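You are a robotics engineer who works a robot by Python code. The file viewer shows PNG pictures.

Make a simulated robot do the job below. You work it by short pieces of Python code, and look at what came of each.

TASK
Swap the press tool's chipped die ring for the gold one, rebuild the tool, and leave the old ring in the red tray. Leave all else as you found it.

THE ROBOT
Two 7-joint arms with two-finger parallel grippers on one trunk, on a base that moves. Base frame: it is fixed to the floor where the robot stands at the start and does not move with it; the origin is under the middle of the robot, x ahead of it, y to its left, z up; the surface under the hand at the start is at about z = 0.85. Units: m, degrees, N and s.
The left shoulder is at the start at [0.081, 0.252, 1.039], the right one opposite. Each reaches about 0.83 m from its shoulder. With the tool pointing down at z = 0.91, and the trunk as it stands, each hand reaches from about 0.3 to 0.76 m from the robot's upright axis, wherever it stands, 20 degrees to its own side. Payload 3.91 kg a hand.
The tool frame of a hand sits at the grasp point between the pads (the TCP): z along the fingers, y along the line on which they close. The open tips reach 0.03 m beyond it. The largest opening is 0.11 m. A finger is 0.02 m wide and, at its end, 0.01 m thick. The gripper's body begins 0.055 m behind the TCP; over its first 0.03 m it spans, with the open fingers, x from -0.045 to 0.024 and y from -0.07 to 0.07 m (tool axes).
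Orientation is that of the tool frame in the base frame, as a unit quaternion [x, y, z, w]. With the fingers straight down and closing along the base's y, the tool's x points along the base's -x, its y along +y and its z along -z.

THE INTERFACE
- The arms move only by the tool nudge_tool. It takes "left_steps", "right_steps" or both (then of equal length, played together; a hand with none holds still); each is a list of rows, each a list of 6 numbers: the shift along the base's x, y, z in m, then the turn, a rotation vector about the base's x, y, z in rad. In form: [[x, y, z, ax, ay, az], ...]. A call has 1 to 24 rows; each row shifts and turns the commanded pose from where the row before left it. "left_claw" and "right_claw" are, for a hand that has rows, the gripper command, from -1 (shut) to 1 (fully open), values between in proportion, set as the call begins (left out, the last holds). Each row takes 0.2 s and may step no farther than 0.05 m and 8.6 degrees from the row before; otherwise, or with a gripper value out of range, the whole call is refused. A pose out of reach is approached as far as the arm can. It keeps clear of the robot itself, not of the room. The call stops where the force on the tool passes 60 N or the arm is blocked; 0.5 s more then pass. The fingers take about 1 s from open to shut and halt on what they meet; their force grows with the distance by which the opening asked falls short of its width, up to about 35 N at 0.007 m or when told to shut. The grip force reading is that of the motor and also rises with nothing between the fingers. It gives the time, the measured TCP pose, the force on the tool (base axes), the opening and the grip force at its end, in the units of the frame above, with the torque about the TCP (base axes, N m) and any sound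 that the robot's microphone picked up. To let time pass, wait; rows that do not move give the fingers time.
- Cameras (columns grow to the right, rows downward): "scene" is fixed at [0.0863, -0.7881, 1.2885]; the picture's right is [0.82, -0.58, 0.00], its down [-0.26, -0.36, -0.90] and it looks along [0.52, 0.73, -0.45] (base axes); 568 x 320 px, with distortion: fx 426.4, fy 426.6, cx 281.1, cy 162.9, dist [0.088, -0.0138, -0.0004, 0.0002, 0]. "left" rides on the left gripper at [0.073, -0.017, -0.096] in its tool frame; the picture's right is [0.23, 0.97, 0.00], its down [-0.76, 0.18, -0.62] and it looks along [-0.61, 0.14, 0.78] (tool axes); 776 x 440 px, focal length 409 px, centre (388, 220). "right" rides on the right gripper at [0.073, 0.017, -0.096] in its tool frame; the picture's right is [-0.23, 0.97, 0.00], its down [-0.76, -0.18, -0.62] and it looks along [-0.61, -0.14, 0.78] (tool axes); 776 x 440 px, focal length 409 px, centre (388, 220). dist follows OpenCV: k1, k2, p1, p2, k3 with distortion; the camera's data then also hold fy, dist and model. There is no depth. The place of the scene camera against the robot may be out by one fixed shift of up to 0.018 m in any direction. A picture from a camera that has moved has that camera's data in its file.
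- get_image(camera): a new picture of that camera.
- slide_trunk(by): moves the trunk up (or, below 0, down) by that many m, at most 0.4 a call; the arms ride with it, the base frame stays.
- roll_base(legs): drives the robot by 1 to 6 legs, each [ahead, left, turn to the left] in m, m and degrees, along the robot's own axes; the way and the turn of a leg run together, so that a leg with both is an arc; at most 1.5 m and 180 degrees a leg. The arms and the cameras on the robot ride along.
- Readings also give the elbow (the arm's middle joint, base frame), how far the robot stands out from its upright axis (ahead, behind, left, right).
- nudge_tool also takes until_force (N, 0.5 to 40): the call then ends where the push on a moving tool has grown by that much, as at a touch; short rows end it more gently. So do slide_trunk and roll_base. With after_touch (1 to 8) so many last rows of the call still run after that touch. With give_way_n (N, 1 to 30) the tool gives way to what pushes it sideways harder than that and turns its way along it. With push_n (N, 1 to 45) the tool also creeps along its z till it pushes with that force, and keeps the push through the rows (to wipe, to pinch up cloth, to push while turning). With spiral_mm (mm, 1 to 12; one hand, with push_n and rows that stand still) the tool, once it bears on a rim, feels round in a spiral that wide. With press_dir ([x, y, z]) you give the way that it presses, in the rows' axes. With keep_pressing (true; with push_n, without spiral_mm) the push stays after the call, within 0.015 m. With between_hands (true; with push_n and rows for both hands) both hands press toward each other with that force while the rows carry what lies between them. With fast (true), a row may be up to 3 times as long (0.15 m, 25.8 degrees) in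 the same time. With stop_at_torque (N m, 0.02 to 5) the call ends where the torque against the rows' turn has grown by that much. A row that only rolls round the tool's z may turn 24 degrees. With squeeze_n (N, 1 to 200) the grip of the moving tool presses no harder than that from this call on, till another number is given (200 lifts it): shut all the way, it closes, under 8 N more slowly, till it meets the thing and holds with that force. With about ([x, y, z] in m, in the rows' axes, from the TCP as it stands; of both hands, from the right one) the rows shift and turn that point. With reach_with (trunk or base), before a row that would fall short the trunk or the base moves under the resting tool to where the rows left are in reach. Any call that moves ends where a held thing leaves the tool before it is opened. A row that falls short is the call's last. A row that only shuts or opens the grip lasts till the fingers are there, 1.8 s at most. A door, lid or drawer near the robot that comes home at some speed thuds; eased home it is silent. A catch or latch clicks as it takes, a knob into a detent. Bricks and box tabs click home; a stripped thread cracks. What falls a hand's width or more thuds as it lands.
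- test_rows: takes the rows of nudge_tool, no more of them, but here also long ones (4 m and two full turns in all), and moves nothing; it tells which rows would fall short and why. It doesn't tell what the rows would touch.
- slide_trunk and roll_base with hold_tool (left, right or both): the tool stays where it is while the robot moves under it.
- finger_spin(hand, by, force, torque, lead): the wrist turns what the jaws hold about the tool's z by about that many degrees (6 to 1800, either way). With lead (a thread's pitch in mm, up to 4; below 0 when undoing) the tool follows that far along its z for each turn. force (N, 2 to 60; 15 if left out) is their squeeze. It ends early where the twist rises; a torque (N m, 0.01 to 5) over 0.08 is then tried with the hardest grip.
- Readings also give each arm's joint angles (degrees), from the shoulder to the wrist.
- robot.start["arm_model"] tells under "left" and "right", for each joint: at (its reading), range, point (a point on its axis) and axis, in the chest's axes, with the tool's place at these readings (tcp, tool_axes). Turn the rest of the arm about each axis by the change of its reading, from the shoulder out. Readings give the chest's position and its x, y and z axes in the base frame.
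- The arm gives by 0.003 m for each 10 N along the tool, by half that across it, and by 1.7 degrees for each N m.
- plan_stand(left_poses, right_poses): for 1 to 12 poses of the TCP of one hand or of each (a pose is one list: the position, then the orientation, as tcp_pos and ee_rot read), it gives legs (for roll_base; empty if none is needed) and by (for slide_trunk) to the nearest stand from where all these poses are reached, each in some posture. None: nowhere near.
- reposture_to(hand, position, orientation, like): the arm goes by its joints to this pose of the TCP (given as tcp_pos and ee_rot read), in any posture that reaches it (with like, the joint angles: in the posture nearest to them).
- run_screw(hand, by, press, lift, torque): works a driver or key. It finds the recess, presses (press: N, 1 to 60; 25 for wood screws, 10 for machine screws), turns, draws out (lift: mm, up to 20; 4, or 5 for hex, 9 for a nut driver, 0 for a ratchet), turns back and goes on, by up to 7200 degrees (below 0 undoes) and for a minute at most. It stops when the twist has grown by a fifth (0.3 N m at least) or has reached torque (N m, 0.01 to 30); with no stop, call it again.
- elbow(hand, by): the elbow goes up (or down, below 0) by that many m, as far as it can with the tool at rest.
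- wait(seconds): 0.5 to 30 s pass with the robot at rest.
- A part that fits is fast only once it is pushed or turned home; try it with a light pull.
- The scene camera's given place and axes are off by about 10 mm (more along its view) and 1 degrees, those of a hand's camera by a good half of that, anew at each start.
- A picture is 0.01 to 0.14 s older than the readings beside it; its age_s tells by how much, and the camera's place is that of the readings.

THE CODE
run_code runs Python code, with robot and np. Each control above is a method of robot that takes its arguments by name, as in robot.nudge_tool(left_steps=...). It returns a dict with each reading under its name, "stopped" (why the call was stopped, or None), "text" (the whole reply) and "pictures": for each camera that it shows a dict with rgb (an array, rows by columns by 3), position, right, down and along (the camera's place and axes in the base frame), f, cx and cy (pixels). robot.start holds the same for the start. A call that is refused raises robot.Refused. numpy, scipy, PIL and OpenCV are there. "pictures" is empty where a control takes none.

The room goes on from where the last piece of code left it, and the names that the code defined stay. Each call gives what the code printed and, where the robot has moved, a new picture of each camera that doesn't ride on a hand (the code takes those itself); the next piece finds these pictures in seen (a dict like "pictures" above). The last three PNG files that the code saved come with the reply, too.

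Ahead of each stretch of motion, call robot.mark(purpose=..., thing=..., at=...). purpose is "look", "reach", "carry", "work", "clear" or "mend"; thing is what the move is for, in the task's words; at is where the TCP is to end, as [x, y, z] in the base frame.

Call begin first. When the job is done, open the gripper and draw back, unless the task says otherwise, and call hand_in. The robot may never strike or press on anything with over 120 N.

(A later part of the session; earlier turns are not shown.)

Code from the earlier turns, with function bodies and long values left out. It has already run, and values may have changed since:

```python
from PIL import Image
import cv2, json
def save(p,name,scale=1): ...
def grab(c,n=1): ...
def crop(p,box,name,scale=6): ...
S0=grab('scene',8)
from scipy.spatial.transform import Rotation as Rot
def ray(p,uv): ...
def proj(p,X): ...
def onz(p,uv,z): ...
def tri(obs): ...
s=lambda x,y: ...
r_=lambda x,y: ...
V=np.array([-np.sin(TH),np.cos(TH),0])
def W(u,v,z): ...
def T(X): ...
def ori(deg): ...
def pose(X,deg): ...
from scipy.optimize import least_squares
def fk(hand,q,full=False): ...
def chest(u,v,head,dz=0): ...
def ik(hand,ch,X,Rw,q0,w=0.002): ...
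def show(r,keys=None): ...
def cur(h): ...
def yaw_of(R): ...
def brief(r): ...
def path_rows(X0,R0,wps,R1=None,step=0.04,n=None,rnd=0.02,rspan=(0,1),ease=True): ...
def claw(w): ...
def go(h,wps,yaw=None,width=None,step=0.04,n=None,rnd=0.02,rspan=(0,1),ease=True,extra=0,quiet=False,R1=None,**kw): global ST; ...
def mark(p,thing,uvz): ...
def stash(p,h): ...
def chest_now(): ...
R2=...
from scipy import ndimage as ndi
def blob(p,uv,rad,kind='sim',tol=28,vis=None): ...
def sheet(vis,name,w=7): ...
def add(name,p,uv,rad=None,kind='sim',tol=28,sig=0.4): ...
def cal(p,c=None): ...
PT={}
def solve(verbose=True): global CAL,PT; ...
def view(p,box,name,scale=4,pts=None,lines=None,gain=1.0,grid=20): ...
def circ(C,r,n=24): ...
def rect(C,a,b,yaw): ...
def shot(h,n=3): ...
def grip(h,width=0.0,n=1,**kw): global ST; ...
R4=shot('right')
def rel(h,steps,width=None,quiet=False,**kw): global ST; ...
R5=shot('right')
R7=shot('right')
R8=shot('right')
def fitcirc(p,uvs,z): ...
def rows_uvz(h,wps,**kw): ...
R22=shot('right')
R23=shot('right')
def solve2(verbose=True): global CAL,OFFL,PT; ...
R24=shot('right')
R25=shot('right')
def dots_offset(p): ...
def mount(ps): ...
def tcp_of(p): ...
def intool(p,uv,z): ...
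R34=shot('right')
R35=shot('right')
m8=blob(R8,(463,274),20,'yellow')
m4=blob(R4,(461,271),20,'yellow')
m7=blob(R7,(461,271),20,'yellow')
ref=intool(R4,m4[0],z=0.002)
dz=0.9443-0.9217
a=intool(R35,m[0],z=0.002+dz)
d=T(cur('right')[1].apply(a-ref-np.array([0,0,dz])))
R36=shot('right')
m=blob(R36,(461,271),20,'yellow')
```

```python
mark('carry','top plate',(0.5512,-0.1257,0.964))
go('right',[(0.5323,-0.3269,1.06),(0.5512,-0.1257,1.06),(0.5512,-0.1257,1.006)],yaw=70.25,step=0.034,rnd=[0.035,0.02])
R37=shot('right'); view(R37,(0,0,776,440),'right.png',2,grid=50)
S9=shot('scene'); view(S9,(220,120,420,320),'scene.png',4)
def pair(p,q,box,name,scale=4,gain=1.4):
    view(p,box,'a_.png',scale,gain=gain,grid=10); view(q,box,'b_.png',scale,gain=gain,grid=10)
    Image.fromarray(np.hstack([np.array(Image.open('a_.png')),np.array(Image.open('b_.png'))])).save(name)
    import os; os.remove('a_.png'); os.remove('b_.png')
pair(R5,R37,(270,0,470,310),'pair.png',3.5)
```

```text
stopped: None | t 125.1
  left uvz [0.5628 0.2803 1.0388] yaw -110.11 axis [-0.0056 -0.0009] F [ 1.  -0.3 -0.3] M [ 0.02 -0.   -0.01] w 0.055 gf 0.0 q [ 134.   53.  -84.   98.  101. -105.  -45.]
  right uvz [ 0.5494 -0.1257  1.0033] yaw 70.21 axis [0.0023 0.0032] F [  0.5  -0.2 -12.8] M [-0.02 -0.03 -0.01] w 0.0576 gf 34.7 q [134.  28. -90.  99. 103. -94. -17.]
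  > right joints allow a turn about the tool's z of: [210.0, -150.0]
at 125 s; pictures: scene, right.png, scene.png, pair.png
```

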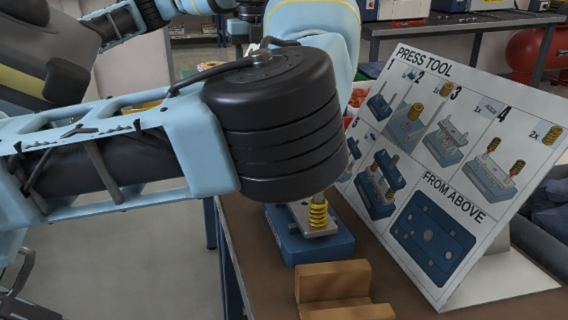

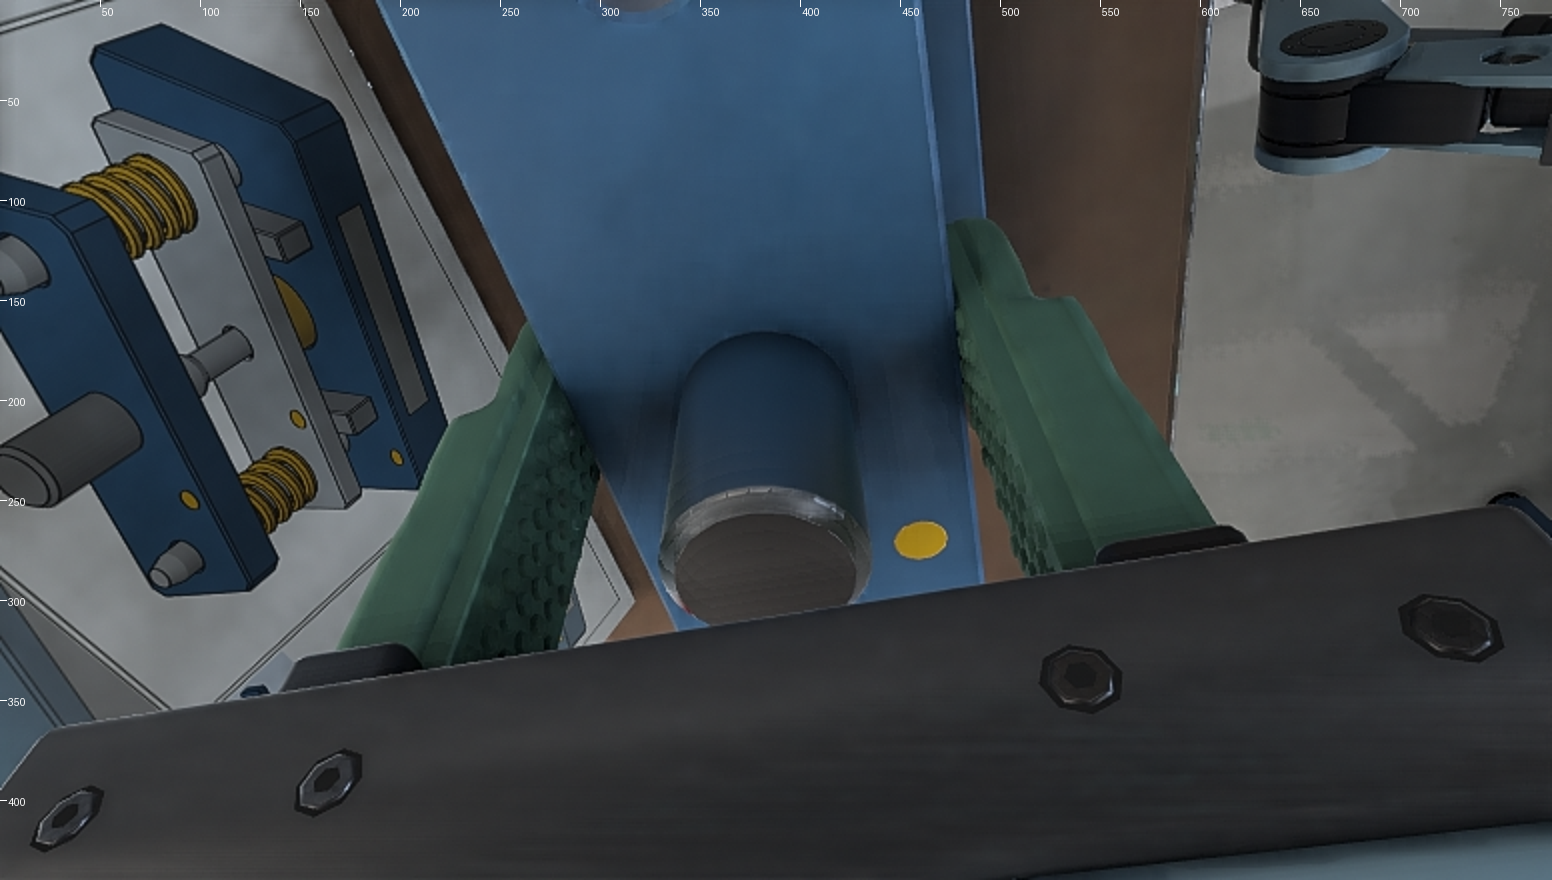

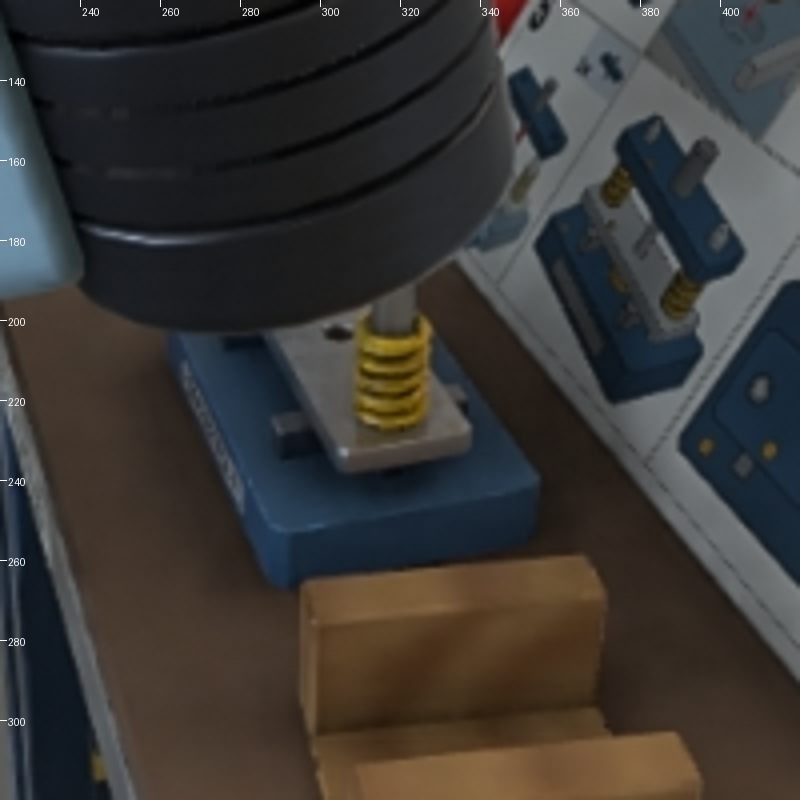

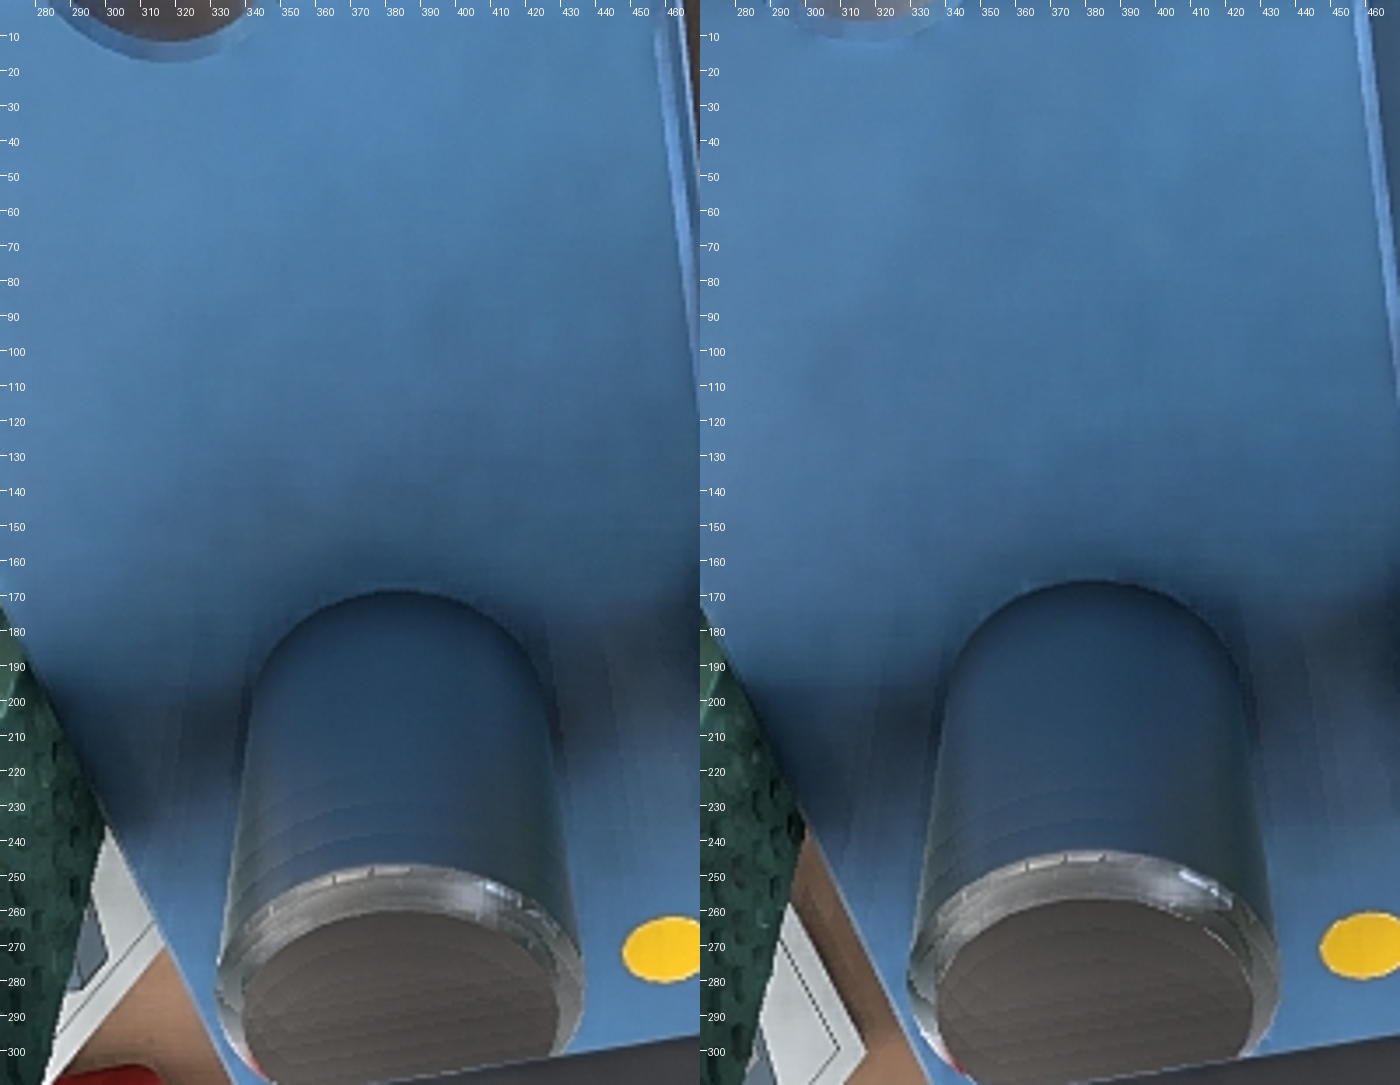

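```python
n_=np.cross(V,PT['cshank']-PT['cdot1']); n_/=np.linalg.norm(n_); c_=PT['cdot2']
def gray(p): return cv2.cvtColor(np.clip(p['rgb'],0,255).astype(np.uint8),cv2.COLOR_RGB2GRAY)
def rectify(p,res=0.0004):
    e2=np.cross(n_,V); e2*=np.sign(e2[2])
    vs=np.arange(-0.19,-0.03,res); ws=np.arange(-0.06,0.07,res)
    o=c_-V*(c_@V); G=o+vs[None,:,None]*V+ws[:,None,None]*e2
    uv=proj(cal(p),G.reshape(-1,3)).reshape(len(ws),len(vs),2).astype(np.float32)
    im=cv2.remap(gray(p),uv[...,0]-.5,uv[...,1]-.5,cv2.INTER_CUBIC)
    ok=(uv[...,0]>8)&(uv[...,1]>8)&(uv[...,1]<310)&(uv[...,0]<np.interp(uv[...,1],[0,190,210,320],[160,240,210,160]))
    return im,ok,G,uv
def locate(p,refp):
    a,oka,G,_=rectify(refp); b,okb,_,uvb=rectify(p)
    m=cv2.erode((oka&okb).astype(np.uint8),np.ones((15,15)))
    f=cv2.goodFeaturesToTrack(a,150,0.02,8,mask=m)
    g,st,er=cv2.calcOpticalFlowPyrLK(a,b,f,None,winSize=(21,21),maxLevel=2)
    f=f[st[:,0]==1,0]; g=g[st[:,0]==1,0]
    X=G[f[:,1].astype(int),f[:,0].astype(int)]
    uv=np.stack([ndi.map_coordinates(uvb[...,k],[g[:,1],g[:,0]],order=1) for k in (0,1)],1)
    X0,Rr=tcp_of(p); c0=cal(p)
    def res(x):
        dR=Rot.from_rotvec(x[3:]); q=dict(c0); q['position']=X0+x[:3]+dR.apply(c0['position']-X0)
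        for k in ('right','down','along'): q[k]=dR.apply(c0[k])
        return np.r_[((proj(q,X)-uv)/0.6).ravel(),x[:3]/0.003,x[3:]/0.003]
    s_=least_squares(res,np.zeros(6),x_scale=1e-3,loss='soft_l1')
    R=Rot.from_rotvec(s_.x[3:])*Rr
    print(len(X),'tcp',T(X0+s_.x[:3]),'yaw %.2f'%yaw_of(R),'axis',T(R.as_matrix()[:,2])[:2],'| read',T(p['tcp'][0]),'rms',np.median(np.abs(s_.fun)).round(2))
for nm,p in [('R4 top on pillars',R4),('R5',R5),('R22 stripper on',R22),('R23',R23),('R24',R24),('R25',R25),('R37 now',R37)]:
    print(nm,end=' '); locate(p,R23)
```

```text
R4 top on pillars 114 tcp [ 0.5701 -0.1435  0.9694] yaw 78.06 axis [-0.1395  0.1263] | read [ 0.5513 -0.1267  0.9639] rms 16.02
R5 121 tcp [ 0.55   -0.1273  1.0542] yaw 70.24 axis [-0.0047  0.0037] | read [ 0.5485 -0.1256  1.0537] rms 0.16
R22 stripper on 65 tcp [ 0.4505 -0.1754  1.0245] yaw 73.80 axis [ 0.0001 -0.0003] | read [ 0.5519 -0.1278  0.919 ] rms 24.84
R23 150 tcp [ 0.5522 -0.1284  1.0114] yaw 70.61 axis [-0.0012  0.0019] | read [ 0.552  -0.1279  1.0108] rms 0.0
R24 150 tcp [ 0.5522 -0.1279  1.0067] yaw 70.81 axis [-0.0067  0.0064] | read [ 0.5512 -0.1268  1.0052] rms 0.29
R25 63 tcp [ 0.4651 -0.1604  1.0097] yaw 71.61 axis [ 0.0006 -0.0025] | read [ 0.5518 -0.1267  0.918 ] rms 24.52
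R37 now 148 tcp [ 0.5514 -0.125   1.0032] yaw 70.15 axis [0.0045 0.0009] | read [ 0.5494 -0.1257  1.0033] rms 0.21
at 125 s; pictures: none, as the robot has not moved
```

```python
rel('right',[(0.0012,-0.0006,-0.004)]+[(0,0,-0.003)]*6+[(0,0,-0.004)]*3+[(0,0,-0.002)]*5,until_force=11)
R38=shot('right'); view(R38,(0,0,776,440),'right.png',2,grid=50)
```

```text
stopped: None | t 128.3
  left uvz [0.5615 0.2808 1.0389] yaw -110.11 axis [-0.0028 -0.0004] F [-0.1 -0.1 -0.3] M [-0.05  0.02  0.02] w 0.055 gf 0.0 q [ 135.   53.  -84.   98.  101. -106.  -45.]
  right uvz [ 0.5517 -0.1265  0.9637] yaw 70.37 axis [0. 0.] F [-4.8 -1.7 -6.3] M [0.02 0.08 0.1 ] w 0.0576 gf 35.0 q [132.  28. -93. 100. 100. -91. -17.]
  > right joints allow a turn about the tool's z of: [190.0, -150.0]
at 128 s; pictures: scene, right.png
```

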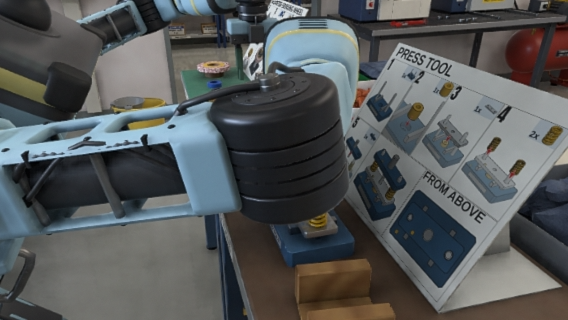

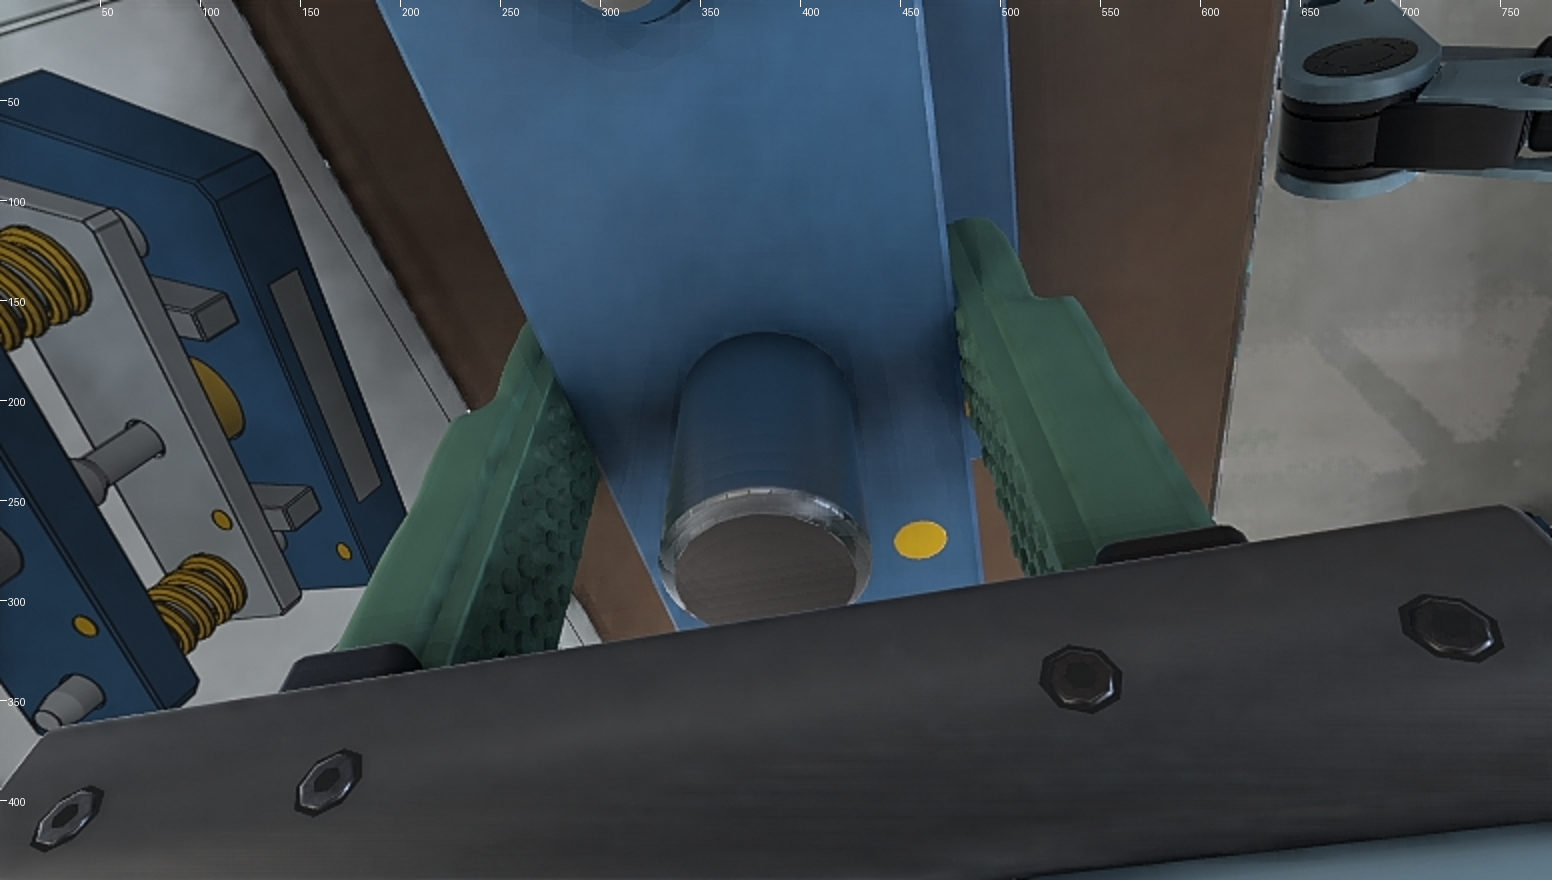

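```python
mark('work','top plate',(0.551,-0.1267,0.963))
rel('right',[(-0.0007,-0.0002,-0.0015),(0,0,-0.0015),(0,0,-0.001)],until_force=10)
```

```text
stopped: stopped in row 3 (right hand): the force on the tool changed by as much as was asked; the commanded pose now lies on the row's line, as far along as the tool got | t 129.6
  left uvz [0.5619 0.2811 1.0386] yaw -110.11 axis [-0.0056 -0.0009] F [ 0.2  0.7 -0.2] M [-0.01  0.02  0.01] w 0.055 gf 0.0 q [ 135.   53.  -84.   98.  101. -106.  -45.]
  right uvz [ 0.5518 -0.1266  0.9637] yaw 70.37 axis [0. 0.] F [ -1.2   0.1 -11.3] M [0.   0.   0.02] w 0.0576 gf 35.0 q [132.  28. -92. 101. 100. -91. -17.]
  > right joints allow a turn about the tool's z of: [190.0, -150.0]
  > stopped in row 3 (right hand): the force on the tool changed by as much as was asked; the commanded pose now lies on the row's line, as far along as the tool got
at 130 s; pictures: scene
```

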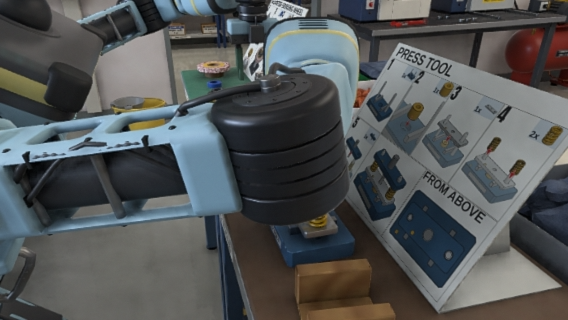

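```python
mark('clear','press tool',(0.52,-0.22,1.109))
grip('right',0.09)
go('right',[(0.5518,-0.1266,1.06),(0.52,-0.22,1.109)],yaw=71,step=0.035,rnd=0.03)
R39=shot('right'); S10=shot('scene',6); L16=shot('left')
pair(R2,R39,(260,0,470,290),'pair.png',3.5,gain=1.2)
pair(S0,S10,(240,110,400,320),'pair2.png',4.5,gain=1.2)
view(L16,(0,0,776,440),'left.png',1.5,grid=50)
for n in ('dotTop','dotBase'):
    uv=proj(cal(R39),PT[n])[0]; m,_=blob(R39,uv,11,'yellow'); print(n,T(onz(cal(R39),m,PT[n][2])-PT[n]))
```

```text
stopped: None | t 130.8
  left uvz [0.5615 0.281  1.0386] yaw -110.11 axis [-0.0056 -0.0009] F [-0.7 -0.2  0.4] M [0.01 0.01 0.02] w 0.055 gf 0.1 q [ 135.   53.  -84.   98.  101. -106.  -45.]
  right uvz [ 0.5518 -0.1273  0.9628] yaw 70.37 axis [0. 0.] F [-0.6 -0.4  0.3] M [-0.   -0.02  0.02] w 0.0897 gf 0.0 q [132.  28. -92. 101. 100. -91. -17.]
  > left_mean force: [0.21, 0.12, 0.16]
  > right_mean force: [-0.35, 0.08, -1.5]
  > right joints allow a turn about the tool's z of: [190.0, -150.0]
stopped: None | t 132.6
  left uvz [0.5616 0.2811 1.0387] yaw -110.11 axis [-0.0028 -0.0004] F [-0.6  0.4 -0.4] M [-0.01 -0.    0.02] w 0.055 gf 0.1 q [ 135.   53.  -84.   98.  101. -106.  -45.]
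  right uvz [ 0.5184 -0.2184  1.1085] yaw 70.88 axis [0.0012 0.0016] F [-0.1  0.1  0.4] M [-0.01 -0.01 -0.01] w 0.0897 gf 0.1 q [ 145.   41.  -84.  102.  113. -107.  -24.]
  > right joints allow a turn about the tool's z of: [200.0, -150.0]
dotTop [0.0009 0.0012 0.    ]
dotBase [0.0006 0.0011 0.    ]
at 133 s; pictures: scene, pair.png, pair2.png, left.png
```

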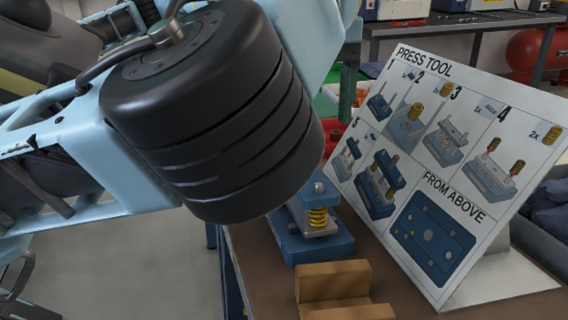

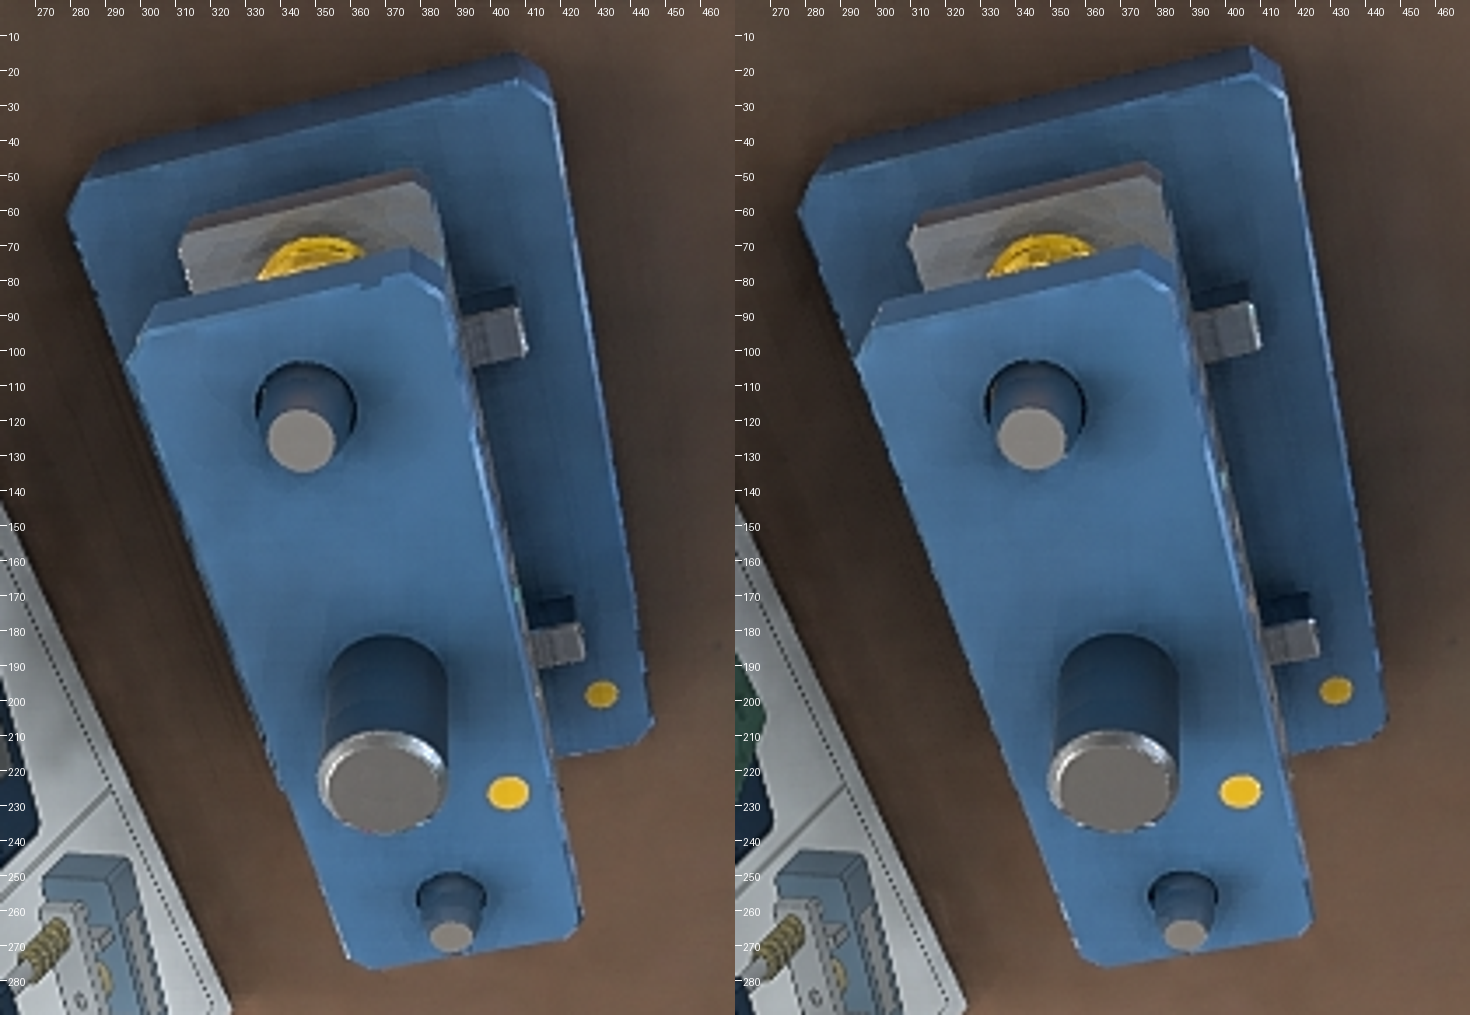

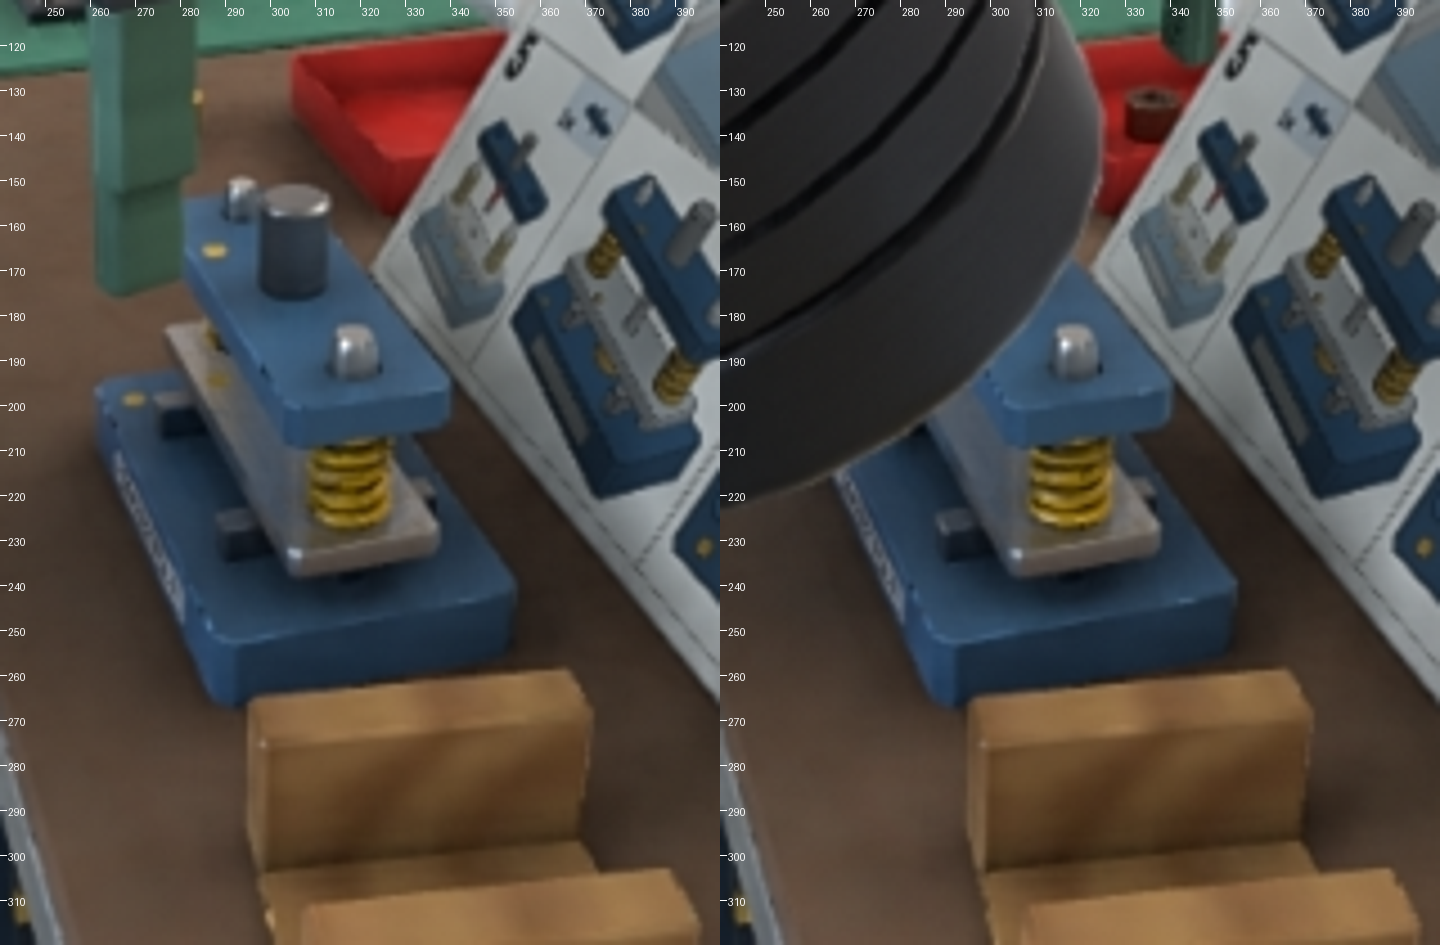

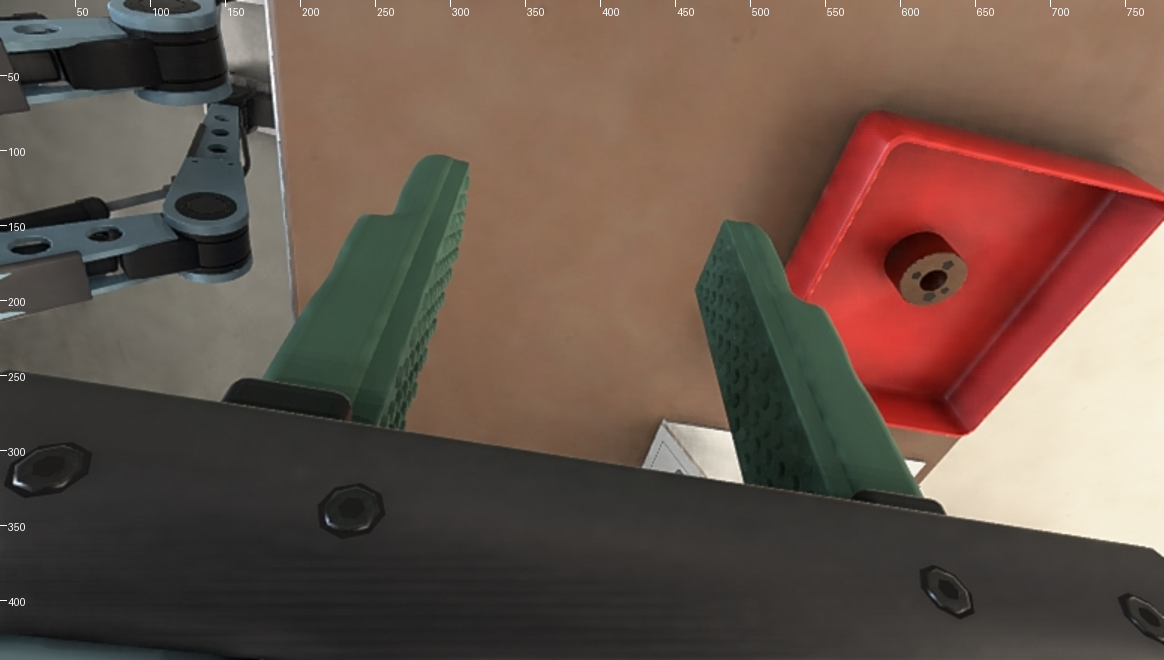

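Request:
hand_in()

```text
Handed in.
```

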